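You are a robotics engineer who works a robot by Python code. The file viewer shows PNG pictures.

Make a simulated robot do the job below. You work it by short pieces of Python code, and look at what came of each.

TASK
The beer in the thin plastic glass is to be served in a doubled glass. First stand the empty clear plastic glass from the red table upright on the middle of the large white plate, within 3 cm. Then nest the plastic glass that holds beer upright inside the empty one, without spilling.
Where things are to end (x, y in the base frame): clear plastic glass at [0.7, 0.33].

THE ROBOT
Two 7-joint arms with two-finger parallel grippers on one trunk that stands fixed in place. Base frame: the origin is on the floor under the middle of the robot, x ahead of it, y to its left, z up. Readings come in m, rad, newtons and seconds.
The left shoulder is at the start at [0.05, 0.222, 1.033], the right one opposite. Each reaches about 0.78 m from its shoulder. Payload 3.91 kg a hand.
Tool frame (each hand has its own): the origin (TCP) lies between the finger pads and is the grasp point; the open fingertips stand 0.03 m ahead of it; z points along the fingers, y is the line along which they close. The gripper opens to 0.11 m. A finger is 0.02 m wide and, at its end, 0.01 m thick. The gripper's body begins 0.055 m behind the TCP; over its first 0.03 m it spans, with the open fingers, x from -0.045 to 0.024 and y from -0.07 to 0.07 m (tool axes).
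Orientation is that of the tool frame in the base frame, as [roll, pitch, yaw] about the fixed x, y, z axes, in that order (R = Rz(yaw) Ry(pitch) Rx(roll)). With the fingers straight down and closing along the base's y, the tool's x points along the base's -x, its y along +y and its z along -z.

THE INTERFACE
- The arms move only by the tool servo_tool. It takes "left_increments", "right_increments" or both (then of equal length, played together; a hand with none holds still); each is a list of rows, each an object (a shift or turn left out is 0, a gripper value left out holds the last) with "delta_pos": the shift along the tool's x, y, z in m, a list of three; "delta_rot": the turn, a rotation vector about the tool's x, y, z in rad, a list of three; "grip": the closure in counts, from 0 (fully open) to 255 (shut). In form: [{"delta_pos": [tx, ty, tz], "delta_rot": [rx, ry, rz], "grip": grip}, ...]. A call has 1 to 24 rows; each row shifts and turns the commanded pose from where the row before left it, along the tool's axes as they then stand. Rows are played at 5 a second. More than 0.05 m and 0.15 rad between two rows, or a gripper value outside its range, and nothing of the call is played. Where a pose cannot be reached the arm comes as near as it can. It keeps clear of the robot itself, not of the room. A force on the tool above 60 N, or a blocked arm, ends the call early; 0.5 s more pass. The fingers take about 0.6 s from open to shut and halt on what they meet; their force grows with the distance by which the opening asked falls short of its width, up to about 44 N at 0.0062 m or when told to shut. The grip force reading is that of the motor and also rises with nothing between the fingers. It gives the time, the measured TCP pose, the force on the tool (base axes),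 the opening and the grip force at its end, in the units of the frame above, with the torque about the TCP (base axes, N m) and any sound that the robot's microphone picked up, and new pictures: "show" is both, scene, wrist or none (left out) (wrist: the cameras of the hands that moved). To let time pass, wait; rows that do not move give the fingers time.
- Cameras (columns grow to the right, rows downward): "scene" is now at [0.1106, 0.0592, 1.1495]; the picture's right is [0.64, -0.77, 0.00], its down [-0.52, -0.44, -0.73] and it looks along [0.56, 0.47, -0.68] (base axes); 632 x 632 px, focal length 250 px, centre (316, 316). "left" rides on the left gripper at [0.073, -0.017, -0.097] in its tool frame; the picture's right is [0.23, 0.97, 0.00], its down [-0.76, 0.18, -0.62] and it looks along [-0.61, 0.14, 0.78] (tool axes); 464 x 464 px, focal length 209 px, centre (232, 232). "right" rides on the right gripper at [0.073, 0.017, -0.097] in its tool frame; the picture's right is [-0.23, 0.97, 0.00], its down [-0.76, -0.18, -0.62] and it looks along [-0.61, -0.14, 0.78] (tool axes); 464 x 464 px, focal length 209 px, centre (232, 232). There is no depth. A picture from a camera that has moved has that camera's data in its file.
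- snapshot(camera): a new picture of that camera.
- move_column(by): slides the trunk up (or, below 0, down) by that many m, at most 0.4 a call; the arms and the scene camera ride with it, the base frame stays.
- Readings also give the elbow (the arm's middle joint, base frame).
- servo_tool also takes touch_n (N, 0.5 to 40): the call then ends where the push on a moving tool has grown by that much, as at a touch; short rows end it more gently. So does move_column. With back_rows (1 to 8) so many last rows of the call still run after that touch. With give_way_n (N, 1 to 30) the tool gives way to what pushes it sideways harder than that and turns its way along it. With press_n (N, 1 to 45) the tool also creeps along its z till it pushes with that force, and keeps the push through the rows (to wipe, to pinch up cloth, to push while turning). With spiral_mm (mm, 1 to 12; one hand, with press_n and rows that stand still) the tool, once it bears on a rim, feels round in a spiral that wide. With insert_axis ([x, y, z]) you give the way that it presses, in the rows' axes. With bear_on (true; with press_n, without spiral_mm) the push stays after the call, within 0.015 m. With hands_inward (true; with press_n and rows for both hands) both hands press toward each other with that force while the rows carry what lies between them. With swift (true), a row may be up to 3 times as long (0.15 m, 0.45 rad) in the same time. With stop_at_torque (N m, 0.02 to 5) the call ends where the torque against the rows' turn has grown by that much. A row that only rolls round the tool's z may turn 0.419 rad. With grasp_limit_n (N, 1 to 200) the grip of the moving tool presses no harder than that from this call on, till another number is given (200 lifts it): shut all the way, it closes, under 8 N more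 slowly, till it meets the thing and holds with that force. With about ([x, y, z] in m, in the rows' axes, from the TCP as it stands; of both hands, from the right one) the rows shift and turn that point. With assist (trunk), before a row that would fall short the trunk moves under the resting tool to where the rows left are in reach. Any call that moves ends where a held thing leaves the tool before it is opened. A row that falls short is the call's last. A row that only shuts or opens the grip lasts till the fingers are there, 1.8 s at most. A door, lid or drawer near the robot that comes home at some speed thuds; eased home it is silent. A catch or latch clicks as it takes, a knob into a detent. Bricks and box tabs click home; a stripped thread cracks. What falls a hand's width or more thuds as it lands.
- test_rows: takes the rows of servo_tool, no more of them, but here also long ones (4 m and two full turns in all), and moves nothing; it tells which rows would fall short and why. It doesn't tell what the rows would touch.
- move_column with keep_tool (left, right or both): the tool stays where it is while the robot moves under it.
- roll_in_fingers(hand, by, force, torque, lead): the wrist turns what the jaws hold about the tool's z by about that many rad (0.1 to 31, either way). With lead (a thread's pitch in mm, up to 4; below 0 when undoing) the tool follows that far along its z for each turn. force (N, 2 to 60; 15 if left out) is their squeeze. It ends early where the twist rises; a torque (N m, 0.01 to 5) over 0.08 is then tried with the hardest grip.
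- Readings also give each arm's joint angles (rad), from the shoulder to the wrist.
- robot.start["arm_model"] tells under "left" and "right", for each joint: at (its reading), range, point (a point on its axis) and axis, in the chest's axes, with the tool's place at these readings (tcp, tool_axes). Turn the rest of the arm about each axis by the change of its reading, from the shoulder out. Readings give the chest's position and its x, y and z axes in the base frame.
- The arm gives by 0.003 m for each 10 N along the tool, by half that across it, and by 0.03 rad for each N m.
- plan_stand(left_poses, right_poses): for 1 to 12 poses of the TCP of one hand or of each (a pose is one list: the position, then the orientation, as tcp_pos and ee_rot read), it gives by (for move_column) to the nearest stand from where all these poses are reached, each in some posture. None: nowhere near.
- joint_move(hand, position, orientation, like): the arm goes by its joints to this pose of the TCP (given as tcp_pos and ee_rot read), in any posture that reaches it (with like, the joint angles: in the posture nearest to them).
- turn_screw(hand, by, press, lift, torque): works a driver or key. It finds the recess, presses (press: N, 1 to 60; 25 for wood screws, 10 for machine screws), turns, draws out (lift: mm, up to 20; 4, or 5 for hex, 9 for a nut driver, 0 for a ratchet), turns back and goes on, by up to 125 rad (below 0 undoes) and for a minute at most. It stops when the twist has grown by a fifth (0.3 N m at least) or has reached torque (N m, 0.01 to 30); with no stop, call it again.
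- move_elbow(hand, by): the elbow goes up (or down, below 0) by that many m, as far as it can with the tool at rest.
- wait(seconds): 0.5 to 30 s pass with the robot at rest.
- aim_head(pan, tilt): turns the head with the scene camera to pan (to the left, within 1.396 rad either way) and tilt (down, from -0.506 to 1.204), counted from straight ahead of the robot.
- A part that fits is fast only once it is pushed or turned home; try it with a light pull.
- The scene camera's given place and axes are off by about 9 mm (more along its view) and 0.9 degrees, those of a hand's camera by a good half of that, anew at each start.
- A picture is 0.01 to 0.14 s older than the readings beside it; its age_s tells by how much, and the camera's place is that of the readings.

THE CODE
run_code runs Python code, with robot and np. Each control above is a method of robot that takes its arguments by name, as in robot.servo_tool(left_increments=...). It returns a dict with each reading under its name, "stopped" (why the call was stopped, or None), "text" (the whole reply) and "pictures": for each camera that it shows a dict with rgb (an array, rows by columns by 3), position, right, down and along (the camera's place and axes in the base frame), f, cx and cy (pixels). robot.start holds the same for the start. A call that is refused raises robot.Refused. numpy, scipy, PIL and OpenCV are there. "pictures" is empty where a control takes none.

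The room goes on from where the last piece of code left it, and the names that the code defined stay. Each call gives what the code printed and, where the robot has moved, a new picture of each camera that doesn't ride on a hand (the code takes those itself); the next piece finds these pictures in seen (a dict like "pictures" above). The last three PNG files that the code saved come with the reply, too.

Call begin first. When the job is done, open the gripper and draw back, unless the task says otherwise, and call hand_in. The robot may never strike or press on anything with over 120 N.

Request:
begin()

```text
The code runs in /workdir/runs/start0.
time_s: 0.0
left_tcp_pos: [0.2929, 0.3953, 1.0376]
left_ee_rot: [3.139, 0.002, -3.141]
left_wrist_force: [0.8, -0.4, -0.6]
left_torque: [0.02, 0.01, -0.03]
left_width: 0.1101
left_grasp_force: 0.1
left_joint angles: [0.326, 2.129, -0.002, 1.976, 2.199, -1.665, 0.34]
left_elbow: [0.0177, 0.4739, 1.19]
right_tcp_pos: [0.4, 0.0555, 1.0271]
right_ee_rot: [3.141, 0.0, 3.141]
right_wrist_force: [0.1, -1.0, 0.2]
right_torque: [0.03, 0.0, -0.01]
right_width: 0.1102
right_grasp_force: 0.2
right_joint angles: [1.747, -0.019, -1.154, 1.344, 1.662, -2.011, 1.422]
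right_elbow: [0.3419, -0.1992, 1.0959]
trunk travel left (down, up): [-0.275, 0.207]
chest position: [0.0006, -0.0007, 1.0339]
chest axes: [[1.0, 0.0, 0.0], [0.0, 1.0, 0.0], [0.0, 0.0, 1.0]]
head pan, tilt: [0.698, 0.752]
at 0 s; pictures: scene
```

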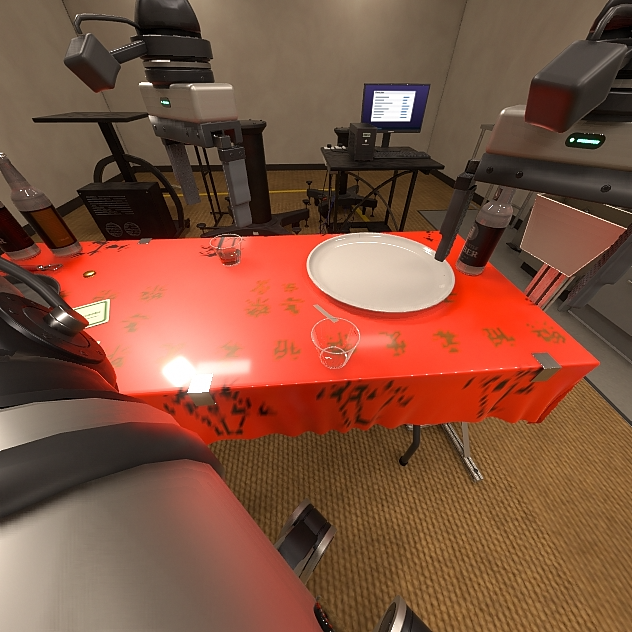

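```python
from PIL import Image
import json
for k,v in robot.start.items():
    if k not in('pictures','text'): print(k, v)
def save(p,name,scale=2,crop=None):
    im=Image.fromarray(np.asarray(p['rgb']).astype('uint8'))
    if crop: im=im.crop(crop)
    im=im.resize((int(im.width*scale),int(im.height*scale)),Image.LANCZOS); im.save(name)
P={}
for c in ['scene','left','right']:
    r=robot.snapshot(camera=c); p=r['pictures'][c]; P[c]=p
    print(c,{k:v for k,v in p.items() if k!='rgb'})
    save(p,c+'.png',2)
```

```text
stopped None
time_s 0.0
left_tcp_pos [0.2929, 0.3953, 1.0376]
left_ee_rot [3.139, 0.002, -3.141]
left_wrist_force [0.8, -0.4, -0.6]
left_torque [0.02, 0.01, -0.03]
left_width 0.1101
left_grasp_force 0.1
left_joint angles [0.326, 2.129, -0.002, 1.976, 2.199, -1.665, 0.34]
left_elbow [0.0177, 0.4739, 1.19]
right_tcp_pos [0.4, 0.0555, 1.0271]
right_ee_rot [3.141, 0.0, 3.141]
right_wrist_force [0.1, -1.0, 0.2]
right_torque [0.03, 0.0, -0.01]
right_width 0.1102
right_grasp_force 0.2
right_joint angles [1.747, -0.019, -1.154, 1.344, 1.662, -2.011, 1.422]
right_elbow [0.3419, -0.1992, 1.0959]
trunk travel left (down, up) [-0.275, 0.207]
chest position [0.0006, -0.0007, 1.0339]
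chest axes [[1.0, 0.0, 0.0], [0.0, 1.0, 0.0], [0.0, 0.0, 1.0]]
head pan, tilt [0.698, 0.752]
arm_model {'left': {'at': [0.32568, 2.12965, -0.00262, 1.97536, 2.19981, -1.66487, 0.34016], 'range': [[-1.15192, 2.96706], [-0.40143, 2.56563], [-2.56563, 2.56563], [0.03491, 2.51327], [-2.86234, 2.86234], [-2.00713, 2.00713], [-3.00197, 3.00197]], 'point': [[0.05, 0.1578, 0.0], [0.05, 0.2222, 0.0], [0.0349, 0.2979, 0.0449], [0.0185, 0.4746, 0.1559], [0.1093, 0.4595, 0.1763], [0.2931, 0.3944, 0.1948], [0.2931, 0.3945, 0.1398]], 'axis': [[0.0, -1.0, 0.0], [0.9475, 0.0, 0.3199], [0.1696, -0.8478, -0.5024], [0.2688, 0.5302, -0.8041], [-0.9384, 0.3325, -0.0944], [-0.3338, -0.9426, -0.0015], [-0.001, -0.0013, 1.0]], 'slides': [False, False, False, False, False, False, False], 'tcp': [0.2933, 0.3947, 0.0048], 'tool_axes': [[-1.0, 0.0002, -0.001], [0.0002, 1.0, 0.0013], [0.001, 0.0013, -1.0]]}, 'right': {'at': [1.74742, -0.02007, -1.15349, 1.34443, 1.66208, -2.00992, 1.42175], 'range': [[-1.15192, 2.96706], [-0.40143, 2.56563], [-2.56563, 2.56563], [0.03491, 2.51327], [-2.86234, 2.86234], [-2.00713, 2.00713], [-3.00197, 3.00197]], 'point': [[0.05, -0.1578, 0.0], [0.05, -0.2222, 0.0], [0.1379, -0.2204, 0.0157], [0.3411, -0.198, 0.0602], [0.3731, -0.1192, 0.101], [0.3993, 0.0561, 0.1843], [0.3993, 0.0561, 0.1293]], 'axis': [[0.0, -1.0, 0.0], [0.1757, 0.0, -0.9844], [0.9843, 0.0201, 0.1756], [-0.1526, -0.4053, 0.9014], [0.1339, 0.8952, 0.4252], [0.989, -0.1478, -0.0002], [-0.0002, 0.0, -1.0]], 'slides': [False, False, False, False, False, False, False], 'tcp': [0.3992, 0.0561, -0.0057], 'tool_axes': [[-1.0, -0.0007, 0.0002], [-0.0007, 1.0, 0.0], [-0.0002, 0.0, -1.0]]}}
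scene {'position': array([0.1106, 0.0592, 1.1495]), 'right': array([ 0.6424, -0.7664,  0.    ]), 'down': array([-0.5236, -0.4389, -0.7302]), 'along': array([ 0.5596,  0.4691, -0.6832]), 'f': 249.9, 'cx': 316.0, 'cy': 316.0, 'age_s': 0.031}
left {'position': array([0.2207, 0.3764, 1.1354]), 'right': array([-0.2266,  0.974 ,  0.0011]), 'down': array([0.7615, 0.1765, 0.6237]), 'along': array([ 0.6072,  0.1422, -0.7817]), 'f': 209.2, 'cx': 232.0, 'cy': 232.0, 'age_s': 0.022}
right {'position': array([0.326 , 0.0722, 1.1236]), 'right': array([ 2.251e-01,  9.743e-01, -3.000e-04]), 'down': array([ 0.7625, -0.176 ,  0.6226]), 'along': array([ 0.6066, -0.1404, -0.7825]), 'f': 209.2, 'cx': 232.0, 'cy': 232.0, 'age_s': 0.025}
at 0 s; pictures: scene.png, left.png, right.png
```

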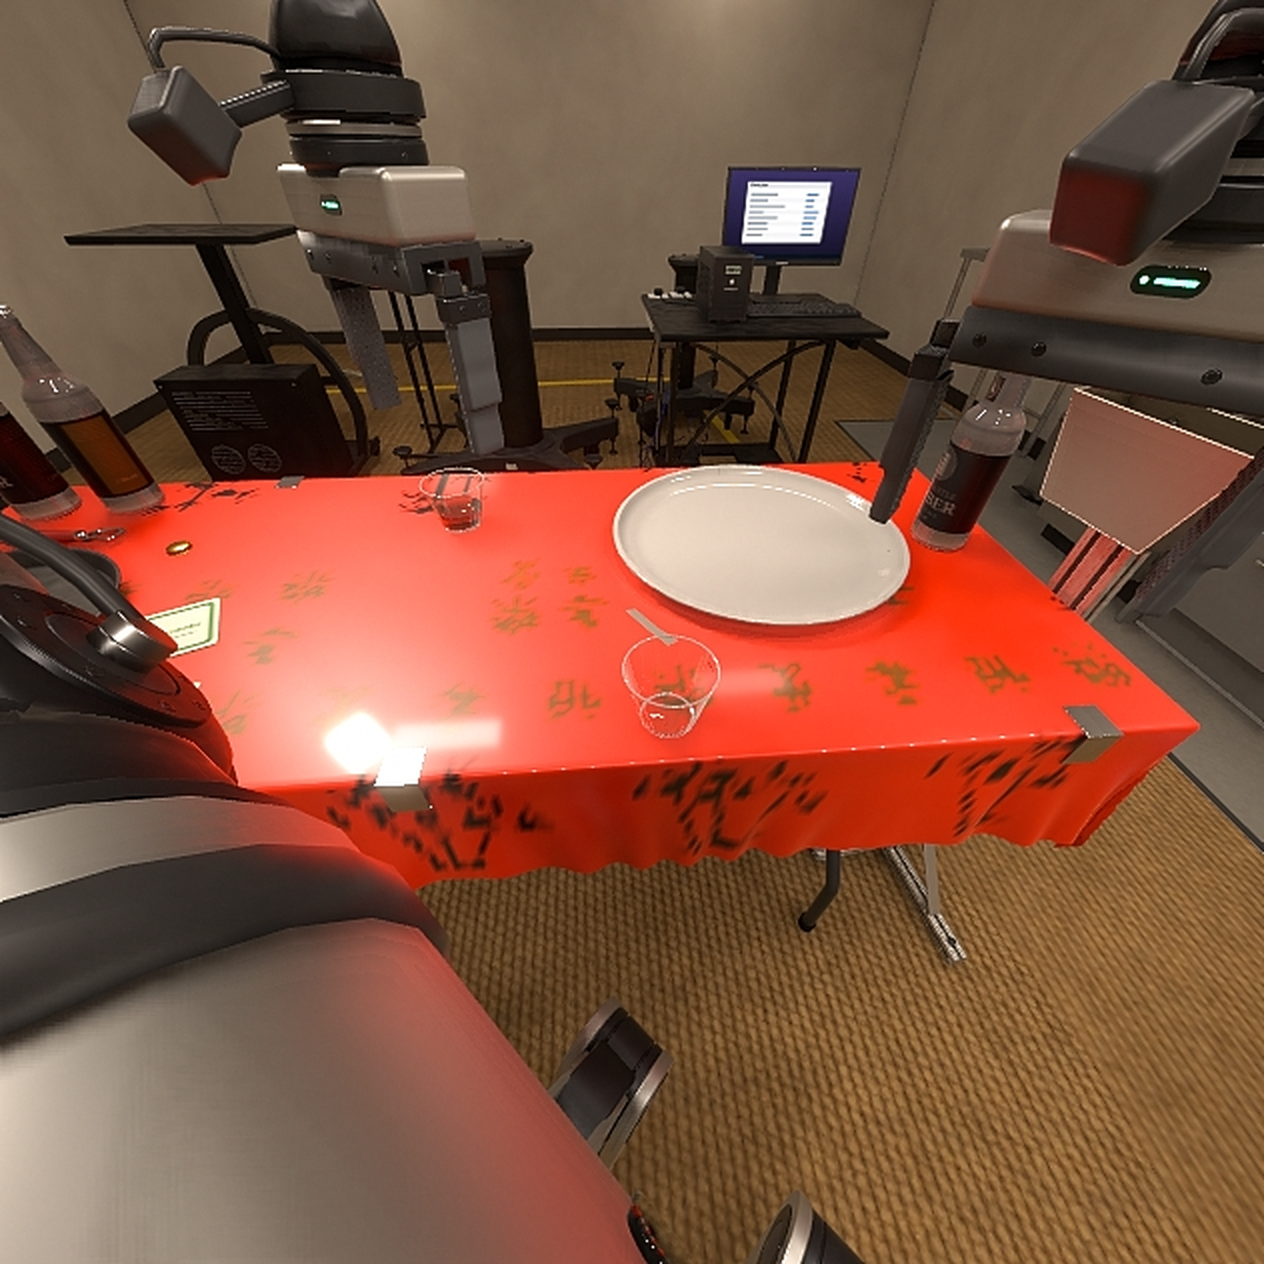

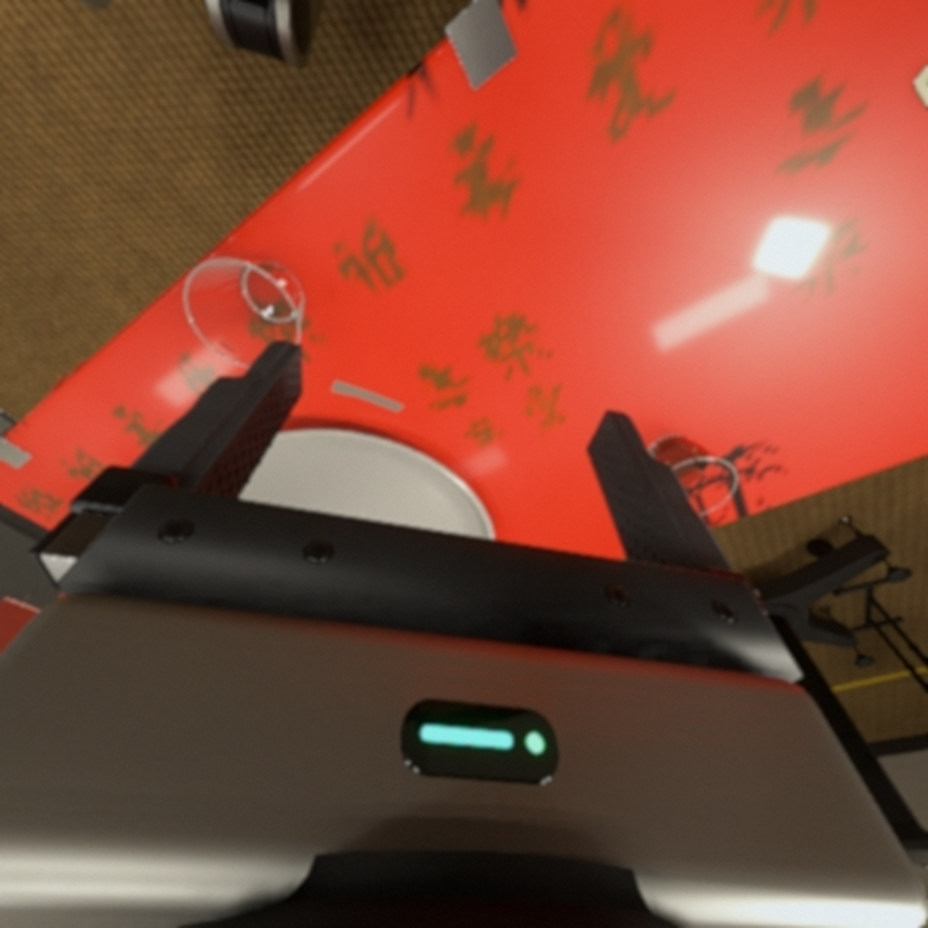

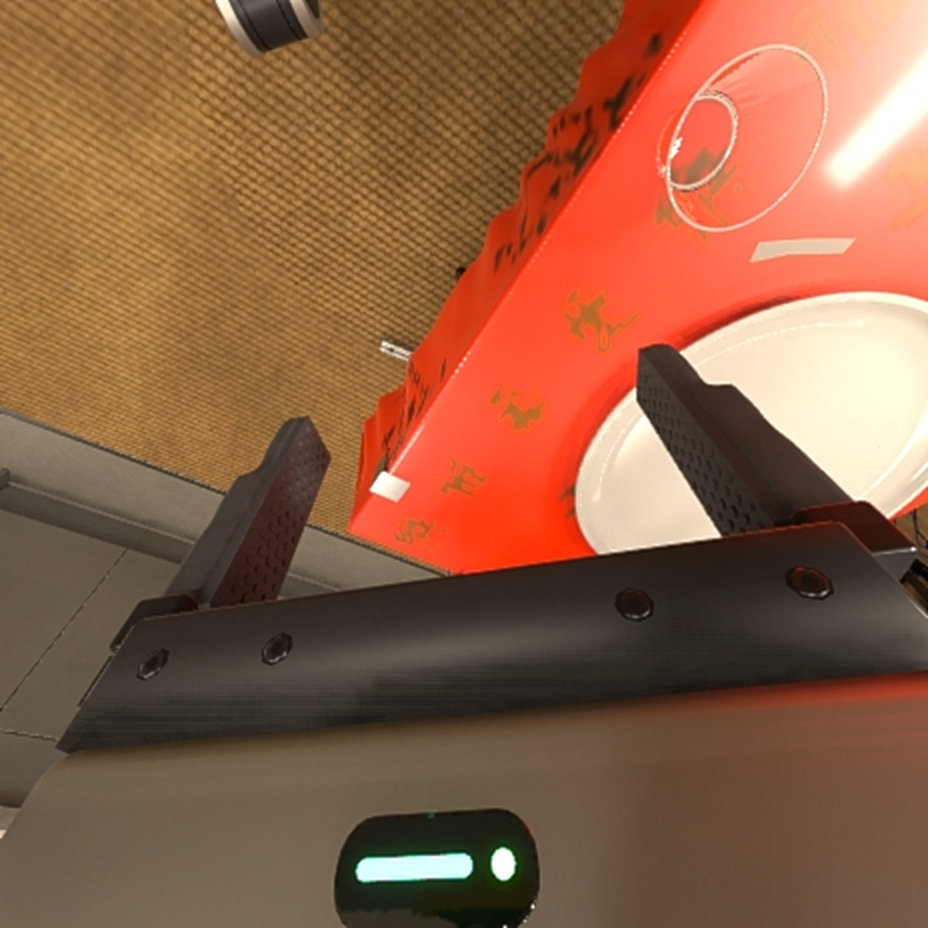

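```python
from PIL import ImageDraw
def zoom(p,name,box,scale=8,step=10):
    im=Image.fromarray(np.asarray(p['rgb']).astype('uint8')).crop(box)
    im=im.resize((im.width*scale,im.height*scale),Image.BICUBIC)
    d=ImageDraw.Draw(im)
    for x in range((box[0]//step+1)*step,box[2],step):
        X=(x-box[0]+0.5)*scale; d.line([X,0,X,8],fill='cyan'); d.text((X-8,9),str(x),fill='cyan')
    for y in range((box[1]//step+1)*step,box[3],step):
        Y=(y-box[1]+0.5)*scale; d.line([0,Y,8,Y],fill='cyan'); d.text((10,Y-5),str(y),fill='cyan')
    im.save(name)
zoom(P['scene'],'a.png',(290,290,390,390),10)
zoom(P['scene'],'b.png',(190,210,270,290),12)
zoom(P['right'],'c.png',(310,10,440,140),8)
```

```text
at 0 s; pictures: a.png, b.png, c.png
```

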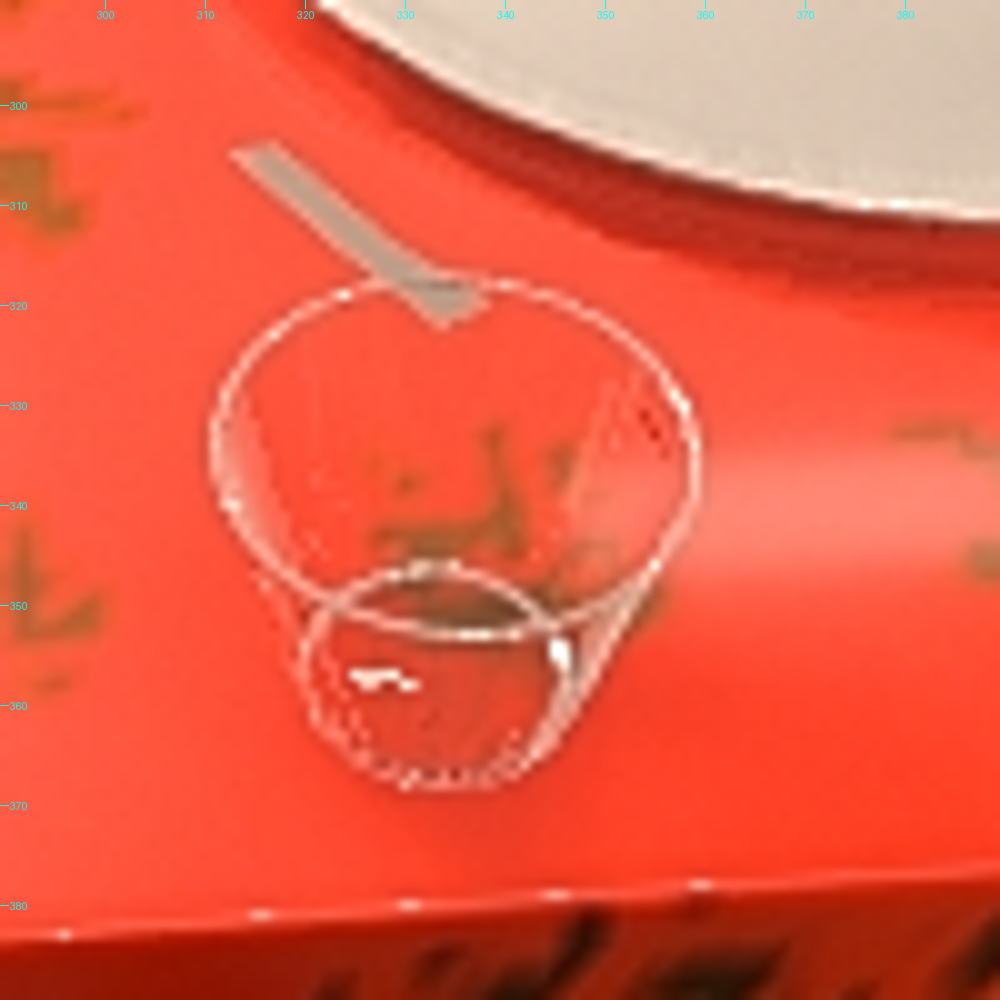

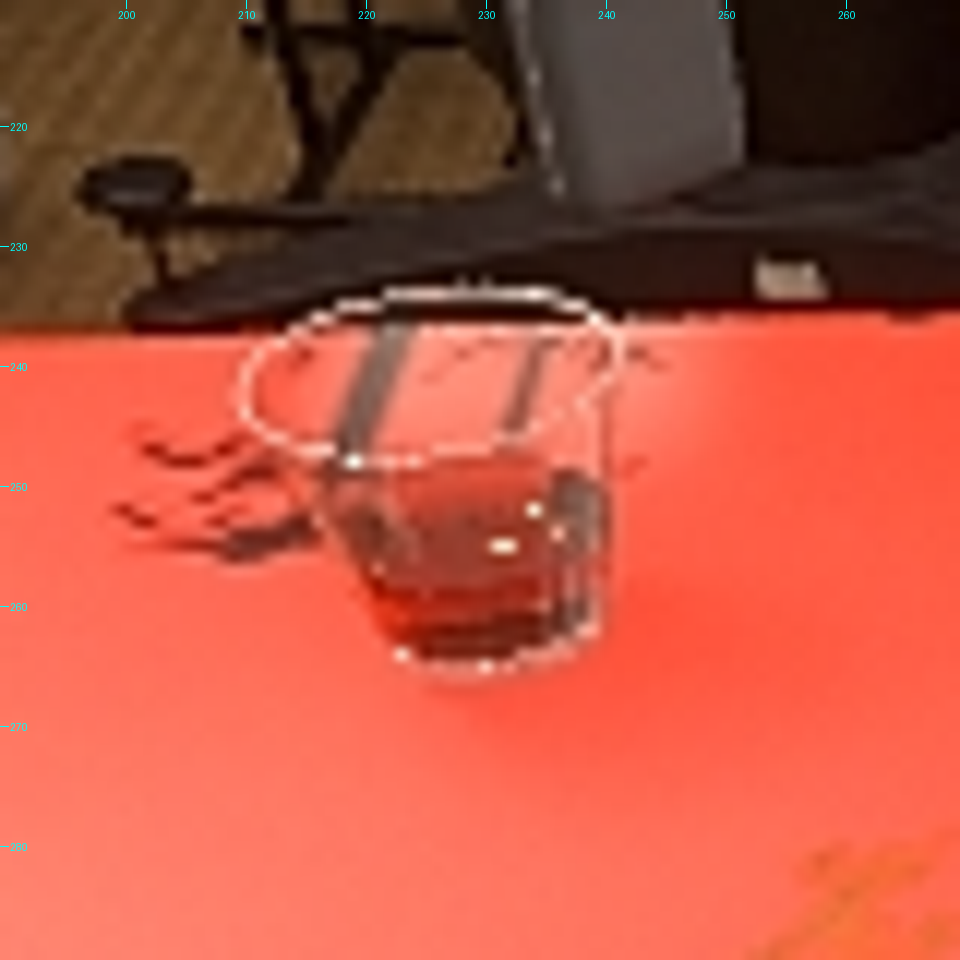

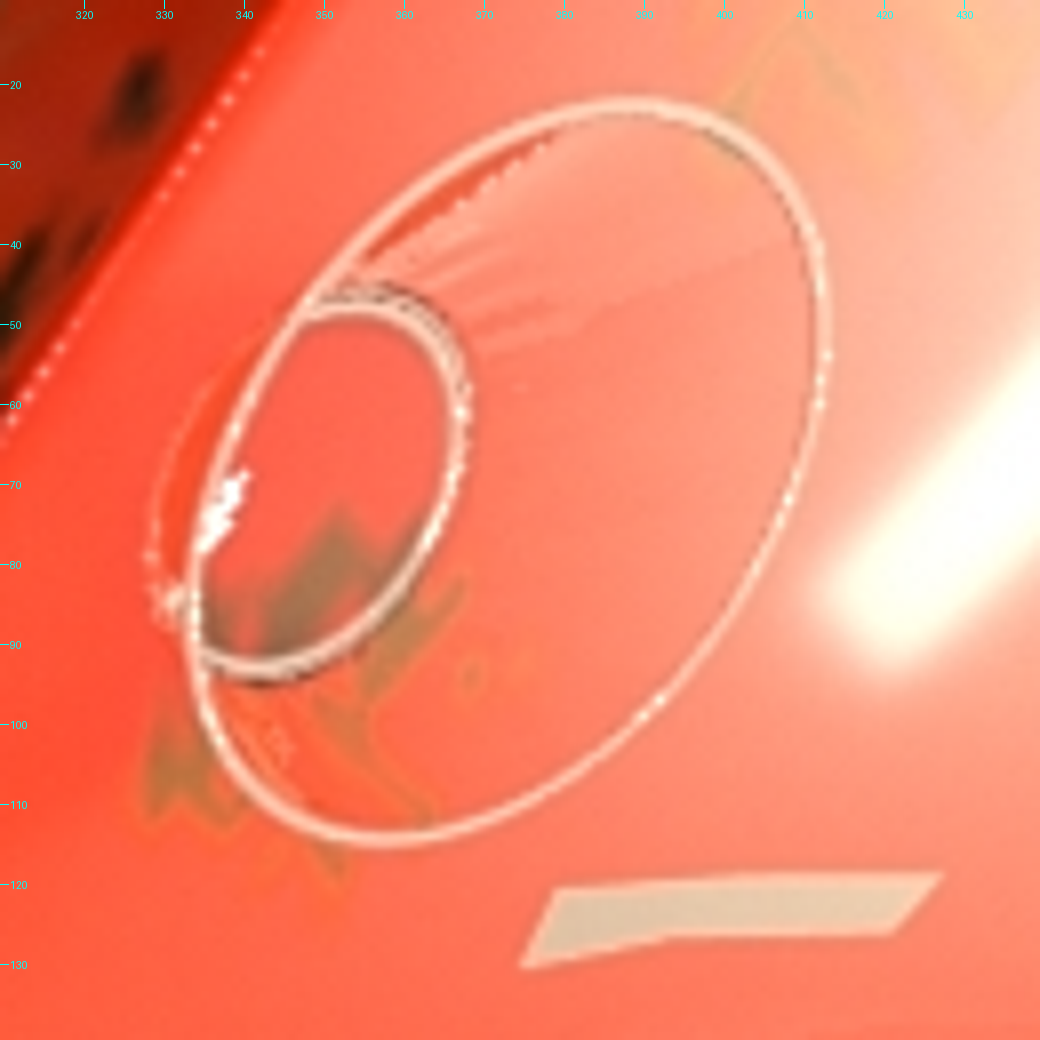

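```python
zoom(P['left'],'a.png',(80,115,210,225),8)
zoom(P['left'],'b.png',(310,200,400,280),10)
zoom(P['scene'],'c.png',(295,220,470,325),6)
```

```text
at 0 s; pictures: a.png, b.png, c.png
```

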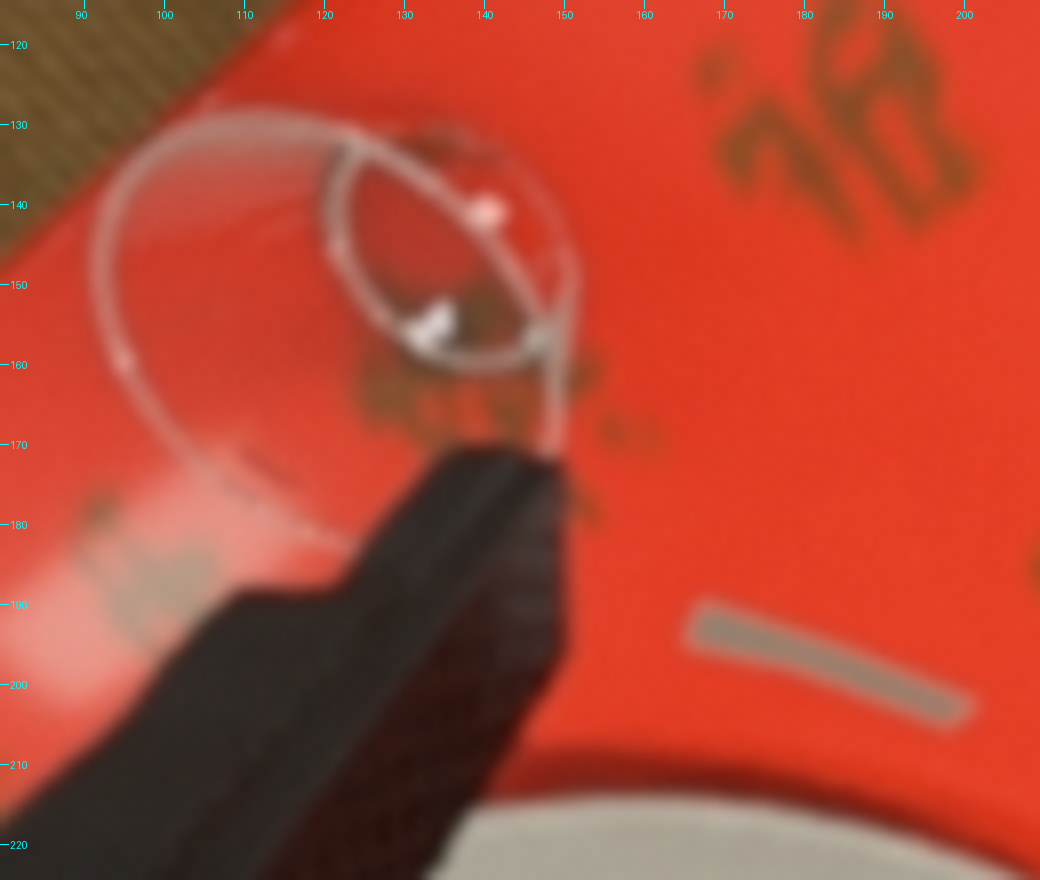

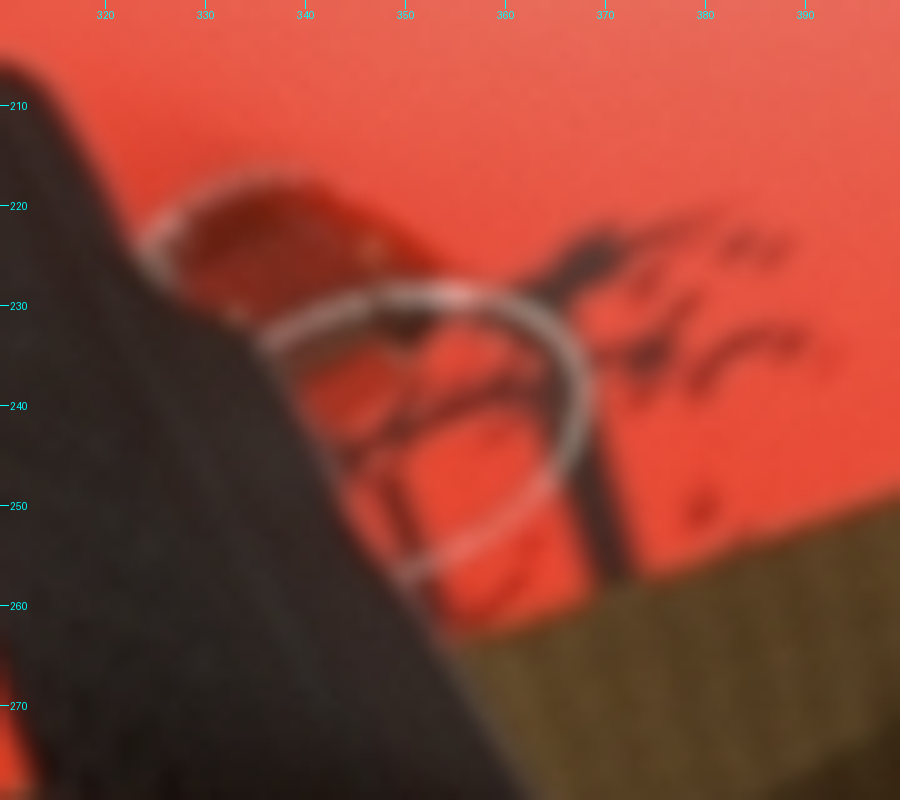

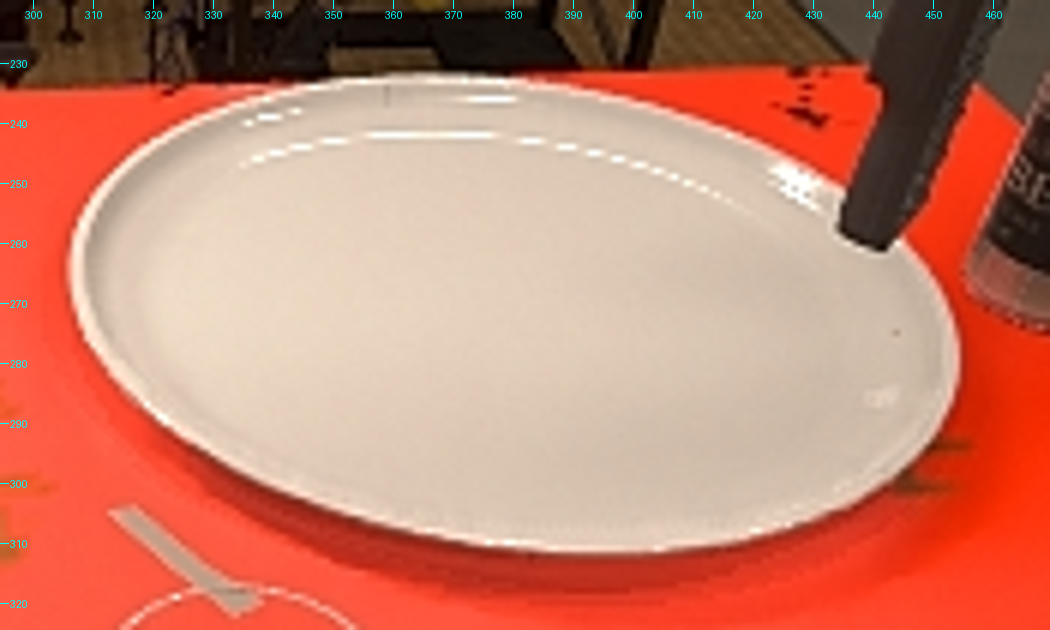

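```python
from scipy.optimize import least_squares
from scipy.spatial.transform import Rotation as Rot
def ray(p,u,v):
    d=np.array(p['along'])+np.array(p['right'])*(u+0.5-p['cx'])/p['f']+np.array(p['down'])*(v+0.5-p['cy'])/p['f']
    return np.array(p['position']),d/np.linalg.norm(d)
def proj(p,X):
    d=np.asarray(X)-np.array(p['position']); z=d@np.array(p['along'])
    return np.stack([p['cx']-0.5+p['f']*(d@np.array(p['right']))/z,p['cy']-0.5+p['f']*(d@np.array(p['down']))/z],-1)
def tri(obs):
    A=np.zeros((3,3));b=np.zeros(3)
    for p,u,v in obs:
        o,d=ray(p,u,v);M=np.eye(3)-np.outer(d,d);A+=M;b+=M@o
    X=np.linalg.solve(A,b)
    return X.round(4),[np.round(proj(p,X)-[u,v],1) for p,u,v in obs]
def onz(p,u,v,z):
    o,d=ray(p,u,v);return o+d*(z-o[2])/d[2]
S,L,R_=P['scene'],P['left'],P['right']
print(tri([(S,333.7,322),(L,167,189.5),(R_,378.7,120.5)]))
print(tri([(S,338.5,319.5),(L,165,195),(R_,374.5,130.3)]))
print(tri([(S,312.5,305),(L,201.5,202.5),(R_,427.5,118.5)]))
print(tri([(S,316.7,303.7),(L,198,206),(R_,421,126)]))
def pix(box,scale,pts): return [(box[0]+x/scale-0.5,box[1]+y/scale-0.5) for x,y in pts]
def fitcirc(obs,x0,fixz=None):
    def res(q):
        z=q[2] if fixz is None else fixz
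        out=[]
        for p,pts in obs:
            for u,v in pts:
                X=onz(p,u,v,z); out.append(np.hypot(X[0]-q[0],X[1]-q[1])-q[3])
        if fixz is not None: out.append(q[2]-fixz)
        return np.array(out)
    s=least_squares(res,x0); return s.x.round(4), np.abs(s.fun).max().round(4)
eS=pix((290,290),10,[(213,440),(275,333),(345,293),(510,285),(600,320),(680,400),(697,470),(655,565),(550,625),(470,635),(340,605),(232,505)])
eR=pix((310,10),8,[(630,103),(760,155),(820,260),(827,355),(788,500),(660,700),(500,815),(380,842),(260,800),(196,640),(235,430),(330,280),(480,150)])
eL=pix((80,115),8,[(250,120),(140,165),(100,260),(122,360),(200,470),(340,545),(440,190),(530,310),(555,420)])
print('rim',fitcirc([(S,eS),(R_,eR),(L,eL)],[.4,.3,.85,.04]))
print('rim RL',fitcirc([(R_,eR),(L,eL)],[.4,.3,.85,.04]))
bS=pix((290,290),10,[(303,660),(335,605),(430,567),(520,600),(565,670),(540,755),(450,783),(350,745)])
bR=pix((310,10),8,[(360,303),(440,345),(460,410),(428,540),(350,635),(260,670),(205,655),(150,555),(185,425)])
bL=pix((80,115),8,[(345,170),(335,240),(390,325),(480,362),(570,270),(530,185),(450,130)])
print('base',fitcirc([(S,bS),(R_,bR),(L,bL)],[.4,.3,.75,.025]))
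gS=pix((190,210),12,[(243,390),(300,325),(400,295),(530,293),(600,318),(620,355),(580,400),(500,440),(410,460),(355,460),(275,440)])
gL=pix((310,200),10,[(270,343),(360,305),(450,295),(540,315),(583,380),(550,485),(480,540),(410,575)])
print('beer rim',fitcirc([(S,gS),(L,gL)],[.5,.7,.85,.04]))
pS=pix((295,220),6,[(68,265),(110,165),(250,95),(430,72),(620,95),(780,155),(920,262),(961,360),(900,480),(750,540),(610,553),(400,530),(230,470),(110,375)])
for z in(.74,.76,.78,.8): print('plate',fitcirc([(S,pS)],[.7,.33,.78,.15],z))
```

```text
(array([0.45  , 0.2914, 0.7429]), [array([-0.8,  1. ]), array([-0.7,  0.9]), array([0.4, 0.4])])
(array([0.4643, 0.2878, 0.7425]), [array([-0.7,  1. ]), array([-0.6,  0.9]), array([0.5, 0.2])])
(array([0.4631, 0.366 , 0.7454]), [array([-0.5,  0.7]), array([-0.4,  0.9]), array([ 0.4, -0.1])])
(array([0.4729, 0.3599, 0.7459]), [array([-0.3,  0.9]), array([-0.4,  0.8]), array([ 1. , -0.1])])
rim (array([0.3728, 0.2342, 0.809 , 0.0435]), np.float64(0.0028))
rim RL (array([0.3719, 0.2347, 0.8081, 0.043 ]), np.float64(0.0015))
base (array([0.3718, 0.2337, 0.7425, 0.0262]), np.float64(0.0027))
beer rim (array([0.4372, 0.6511, 0.837 , 0.0409]), np.float64(0.0025))
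plate (array([0.7482, 0.3466, 0.74  , 0.2221]), np.float64(0.0043))
plate (array([0.7171, 0.3325, 0.76  , 0.2113]), np.float64(0.0041))
plate (array([0.6859, 0.3185, 0.78  , 0.2004]), np.float64(0.0039))
plate (array([0.6548, 0.3045, 0.8   , 0.1896]), np.float64(0.0036))
at 0 s; pictures: none, as the robot has not moved
```

```python
ST={'r':robot.start}
def upd(r): ST['r']=r; return r
def pose(h):
    r=ST['r']; return np.array(r[h+'_tcp_pos']),Rot.from_euler('xyz',r[h+'_ee_rot'])
def ori(az,tilt,roll=0):
    # az: heading of fingers (deg), tilt: from straight down toward heading (deg); camera on the upper/back side
    R0=Rot.from_matrix(np.diag([-1.,1,-1]))
    return Rot.from_euler('z',az,degrees=True)*Rot.from_euler('y',-tilt,degrees=True)*R0*Rot.from_euler('z',roll,degrees=True)
def rows_to(p0,R0,p1,R1,ds=0.03,dr=0.1,smooth=False,n=None):
    p1=np.array(p1,float); rv=(R0.inv()*R1).as_rotvec()
    k=1.57 if smooth else 1
    if n is None: n=max(1,int(np.ceil(k*max(np.linalg.norm(p1-p0)/ds,np.linalg.norm(rv)/dr))))
    s=np.linspace(0,1,n+1)
    if smooth: s=(1-np.cos(np.pi*s))/2
    rows=[]
    for a,b in zip(s[:-1],s[1:]):
        Ra=R0*Rot.from_rotvec(rv*a)
        rows.append({'delta_pos':list(map(float,Ra.inv().apply((p1-p0)*(b-a)))),'delta_rot':list(map(float,rv*(b-a)))})
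    return rows
def rep(h,r=None):
    r=r or ST['r']; p,R=pose(h)
    print(h,'pos',p,'z',R.apply([0,0,1]).round(3),'y',R.apply([0,1,0]).round(3),'F',r[h+'_wrist_force'],'w',r[h+'_width'],'gf',r[h+'_grasp_force'],'elbow',r[h+'_elbow'],'stop',r['stopped'])
def go(h,p1,R1=None,ds=0.03,dr=0.1,smooth=True,n=None,quiet=False,**kw):
    p0,R0=pose(h)
    if R1 is None: R1=R0
    rows=rows_to(p0,R0,p1,R1,ds,dr,smooth,n)
    for i in range(0,len(rows),24):
        r=upd(robot.servo_tool(**{h+'_increments':rows[i:i+24]},**kw))
        if r['stopped']: break
    if not quiet: rep(h)
    return r
def test(h,wps):
    p0,R0=pose(h); rows=[]
    for p1,R1 in wps:
        rows+=rows_to(p0,R0,p1,R1,n=3); p0,R0=np.array(p1),R1
    print(robot.test_rows(**{h+'_increments':rows})['text'])
def snap(c):
    return robot.snapshot(camera=c)['pictures'][c]
def P6(p,R): return list(map(float,p))+list(map(float,R.as_euler('xyz')))
print(ori(0,45).apply([0,0,1]),ori(0,45).apply([1,0,0]))
print(onz(S,229,260.5,.743), fitcirc([(S,gS)],[.5,.7,.85,.04],.81))
for t in (25,30,35,40,45,55):
    print(t,robot.plan_stand(left_poses=[P6([.7,.33,.82],ori(9,t)),P6([.7,.33,.92],ori(9,t))])['text'])
print(robot.plan_stand(left_poses=[P6([.7,.33,.82],ori(9,45)),P6([.7,.33,.92],ori(9,45)),P6([.372,.234,.8],ori(9,45)),P6([.46,.69,.81],ori(45,45))])['text'])
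```

```text
[ 0.70710678  0.         -0.70710678] [-0.70710678  0.         -0.70710678]
[0.46262972 0.70570252 0.743     ] (array([0.466 , 0.7022, 0.81  , 0.0449]), np.float64(0.0015))
25 by: None
30 by: None
35 by: 0.0
40 by: 0.0
45 by: 0.0
55 by: 0.0
by: 0.1
at 0 s; pictures: scene
```

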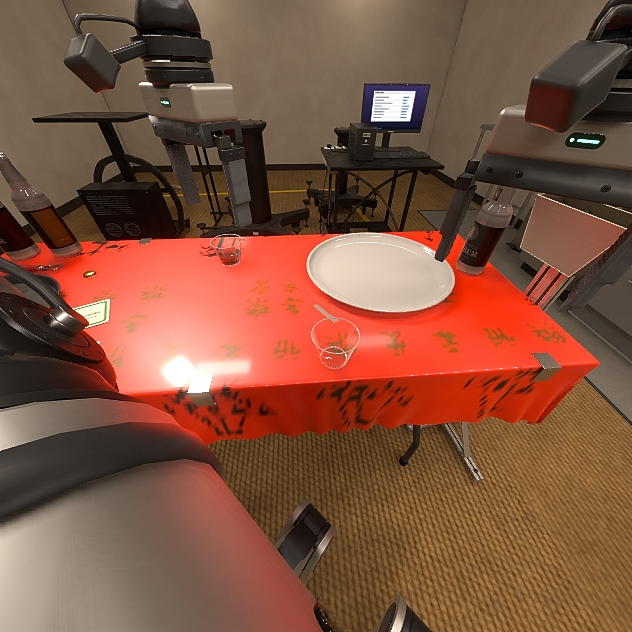

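```python
for nm,(u,v) in dict(b1=(62,250),b2=(18,252),b3=(470,268),cap=(89,274),card=(95,312)).items(): print(nm,onz(S,u,v,.743).round(3))
test('left',[([.38,.60,.90],ori(50,30))])
r=go('left',[.38,.60,.90],ori(50,30))
print(r['text'])
L1=snap('left'); save(L1,'a.png',2)
```

```text
b1 [0.148 1.185 0.743]
b2 [0.052 1.279 0.743]
b3 [0.899 0.118 0.743]
cap [0.157 0.954 0.743]
card [0.111 0.755 0.743]
every row is in reach
left pos [0.3798 0.5992 0.899 ] z [ 0.326  0.382 -0.865] y [-0.765  0.644 -0.003] F [0.4, 0.7, -0.9] w 0.1101 gf 0.1 elbow [0.0386, 0.5055, 1.1244] stop None
time_s: 3.6
left_tcp_pos: [0.3798, 0.5992, 0.899]
left_ee_rot: [-3.138, 0.526, -2.269]
left_wrist_force: [0.4, 0.7, -0.9]
left_torque: [0.01, 0.03, -0.02]
left_width: 0.1101
left_grasp_force: 0.1
left_joint angles: [0.323, 1.918, -0.538, 1.745, 1.407, -1.021, 1.047]
left_elbow: [0.0386, 0.5055, 1.1244]
right_tcp_pos: [0.4001, 0.0555, 1.0271]
right_ee_rot: [3.141, 0.0, 3.141]
right_wrist_force: [0.1, -0.2, 0.1]
right_torque: [-0.01, 0.01, 0.01]
right_width: 0.1102
right_grasp_force: 0.1
right_joint angles: [1.747, -0.019, -1.154, 1.346, 1.662, -2.009, 1.422]
right_elbow: [0.3419, -0.1992, 1.0959]
left joints allow a turn about the tool's z of: [4.014, -1.92]
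trunk travel left (down, up): [-0.275, 0.207]
chest position: [0.0006, -0.0007, 1.0342]
chest axes: [[1.0, 0.0, 0.0], [0.0, 1.0, -0.0001], [0.0, 0.0001, 1.0]]
head pan, tilt: [0.698, 0.752]
at 4 s; pictures: scene, a.png
```

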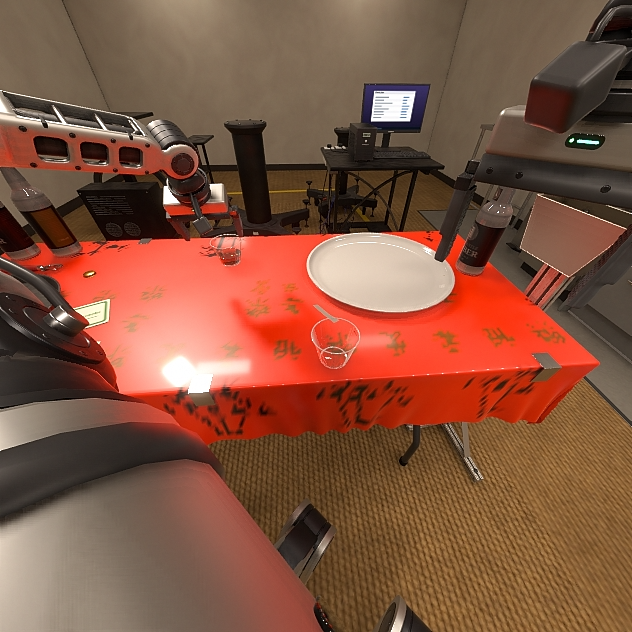

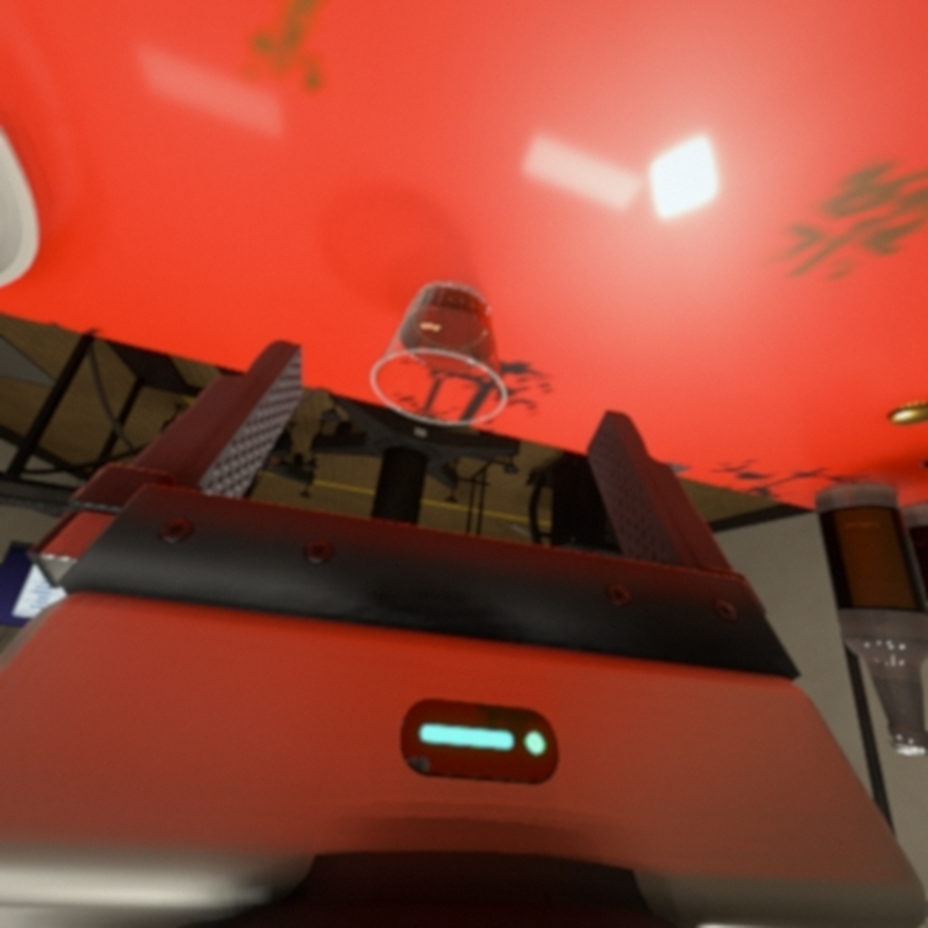

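```python
r=go('left',[.45,.69,.90],ori(50,10)); L2=snap('left')
r=go('left',[.41,.64,.86],ori(50,45)); L3=snap('left')
def zc(p,name,X,half=60,scale=8):
    u,v=proj(p,X).round().astype(int); box=(int(u-half),int(v-half),int(u+half),int(v+half)); zoom(p,name,box,scale); print(name,box); return box
G=np.array([.463,.703,.78])
B1=zc(L1,'a.png',G);B2=zc(L2,'b.png',G);B3=zc(L3,'c.png',G)
```

```text
left pos [0.4489 0.6889 0.9002] z [ 0.112  0.138 -0.984] y [-0.768  0.641  0.003] F [0.5, -0.5, 0.6] w 0.1101 gf 0.0 elbow [0.2329, 0.4498, 1.0921] stop None
left pos [0.414  0.6445 0.8621] z [ 0.435  0.506 -0.744] y [-0.762  0.648 -0.005] F [0.0, 0.0, 0.2] w 0.1101 gf 0.1 elbow [0.2085, 0.3985, 1.2149] stop None
a.png (165, 124, 285, 244)
b.png (170, 95, 290, 215)
c.png (172, 102, 292, 222)
at 8 s; pictures: scene, a.png, b.png, c.png
```

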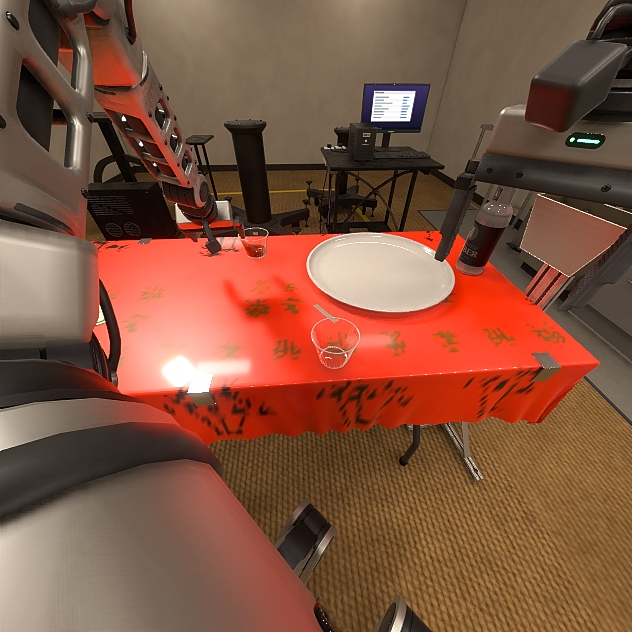

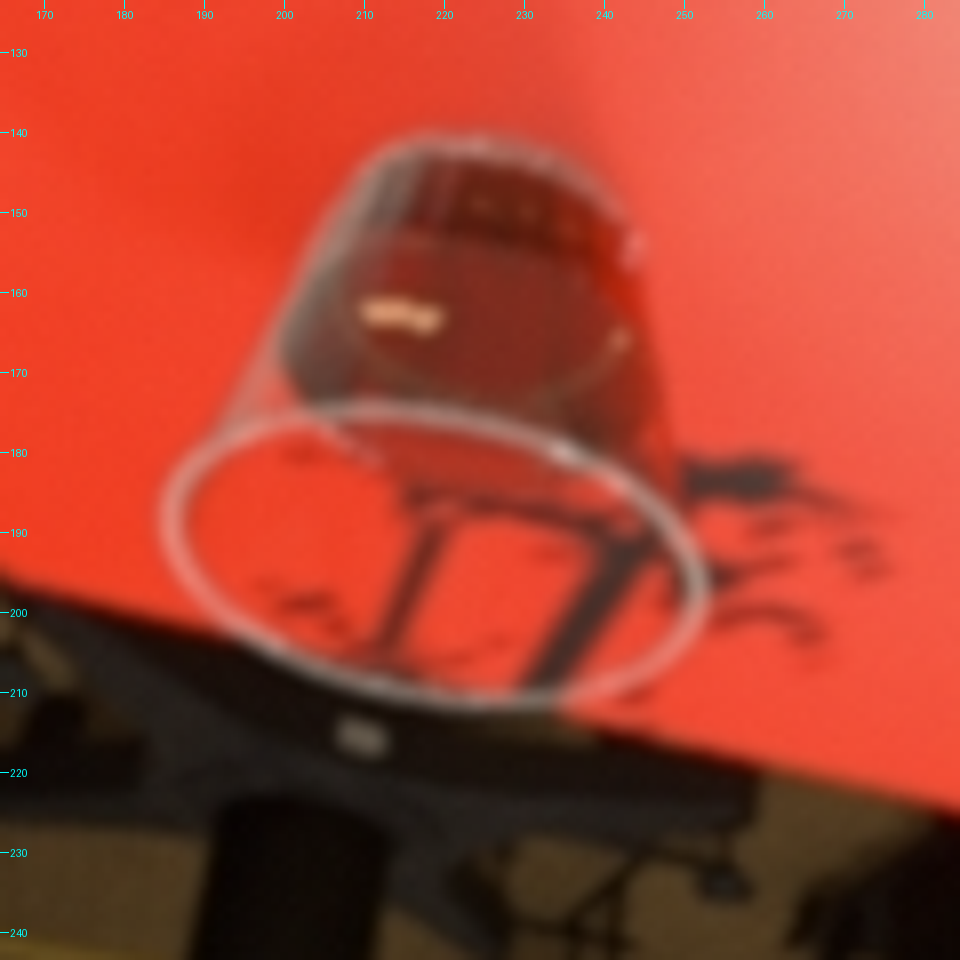

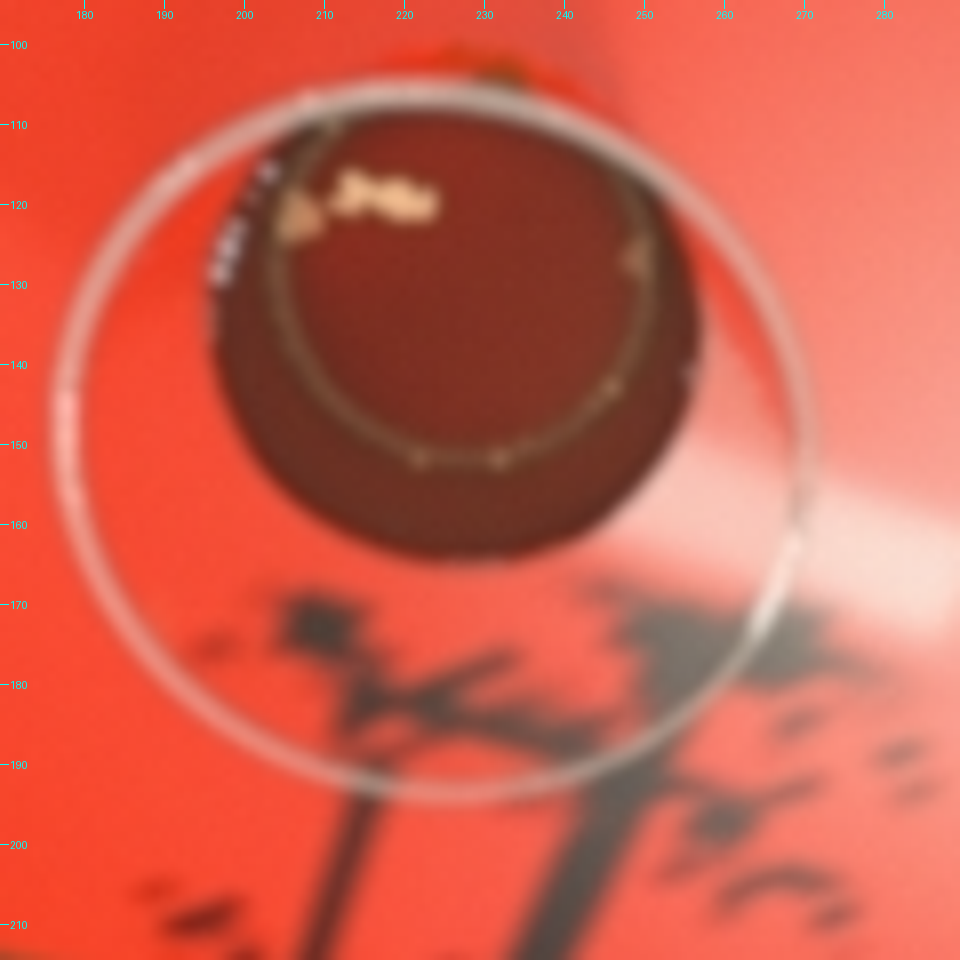

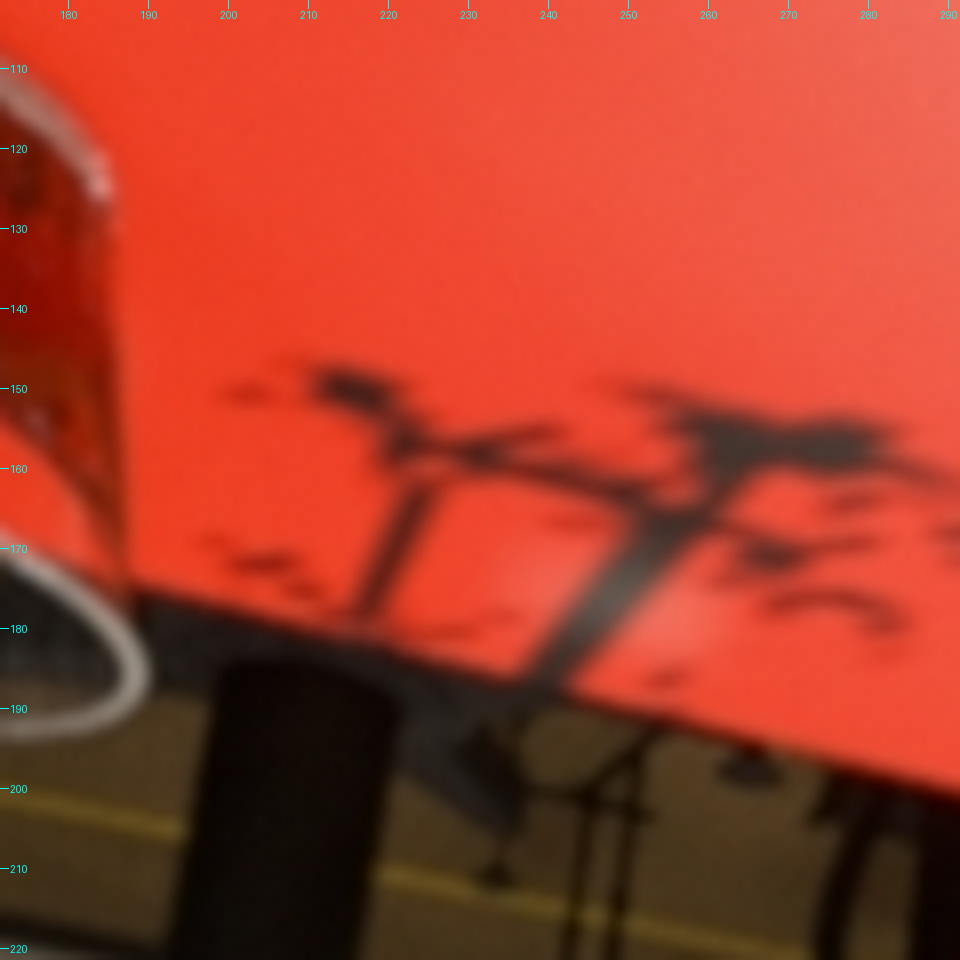

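```python
print(r['text'])
L3b=snap('left'); save(L3b,'a.png',2)
S2=snap('scene'); zoom(S2,'b.png',(160,180,310,290),7)
save(L3,'c.png',2)
print(onz(S2,256,255,.743))
```

```text
time_s: 8.3
left_tcp_pos: [0.414, 0.6445, 0.8621]
left_ee_rot: [-3.135, 0.731, -2.271]
left_wrist_force: [0.0, 0.0, 0.2]
left_torque: [0.01, 0.02, -0.01]
left_width: 0.1101
left_grasp_force: 0.1
left_joint angles: [-0.644, 2.557, -0.67, 1.625, 2.826, 0.058, 0.344]
left_elbow: [0.2085, 0.3985, 1.2149]
left hand out of reach, approached as far as the arm can: row 9 (row 9: joint 2, 5 at its end (1 is at the shoulder); short by 0.004 m and 0.035 rad)
right_tcp_pos: [0.4001, 0.0553, 1.0271]
right_ee_rot: [3.141, 0.0, 3.141]
right_wrist_force: [0.4, 0.4, -0.2]
right_torque: [0.01, -0.01, 0.04]
right_width: 0.1102
right_grasp_force: 0.0
right_joint angles: [1.747, -0.021, -1.154, 1.344, 1.662, -2.011, 1.422]
right_elbow: [0.3421, -0.1977, 1.0917]
left joints allow a turn about the tool's z of: [3.316, -2.618]
trunk travel left (down, up): [-0.275, 0.207]
chest position: [0.001, -0.0, 1.0334]
chest axes: [[1.0, 0.0, -0.0001], [0.0, 1.0, 0.0002], [0.0001, -0.0002, 1.0]]
head pan, tilt: [0.698, 0.752]
[0.53865823 0.66735644 0.743     ]
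at 11 s; pictures: a.png, b.png, c.png
```

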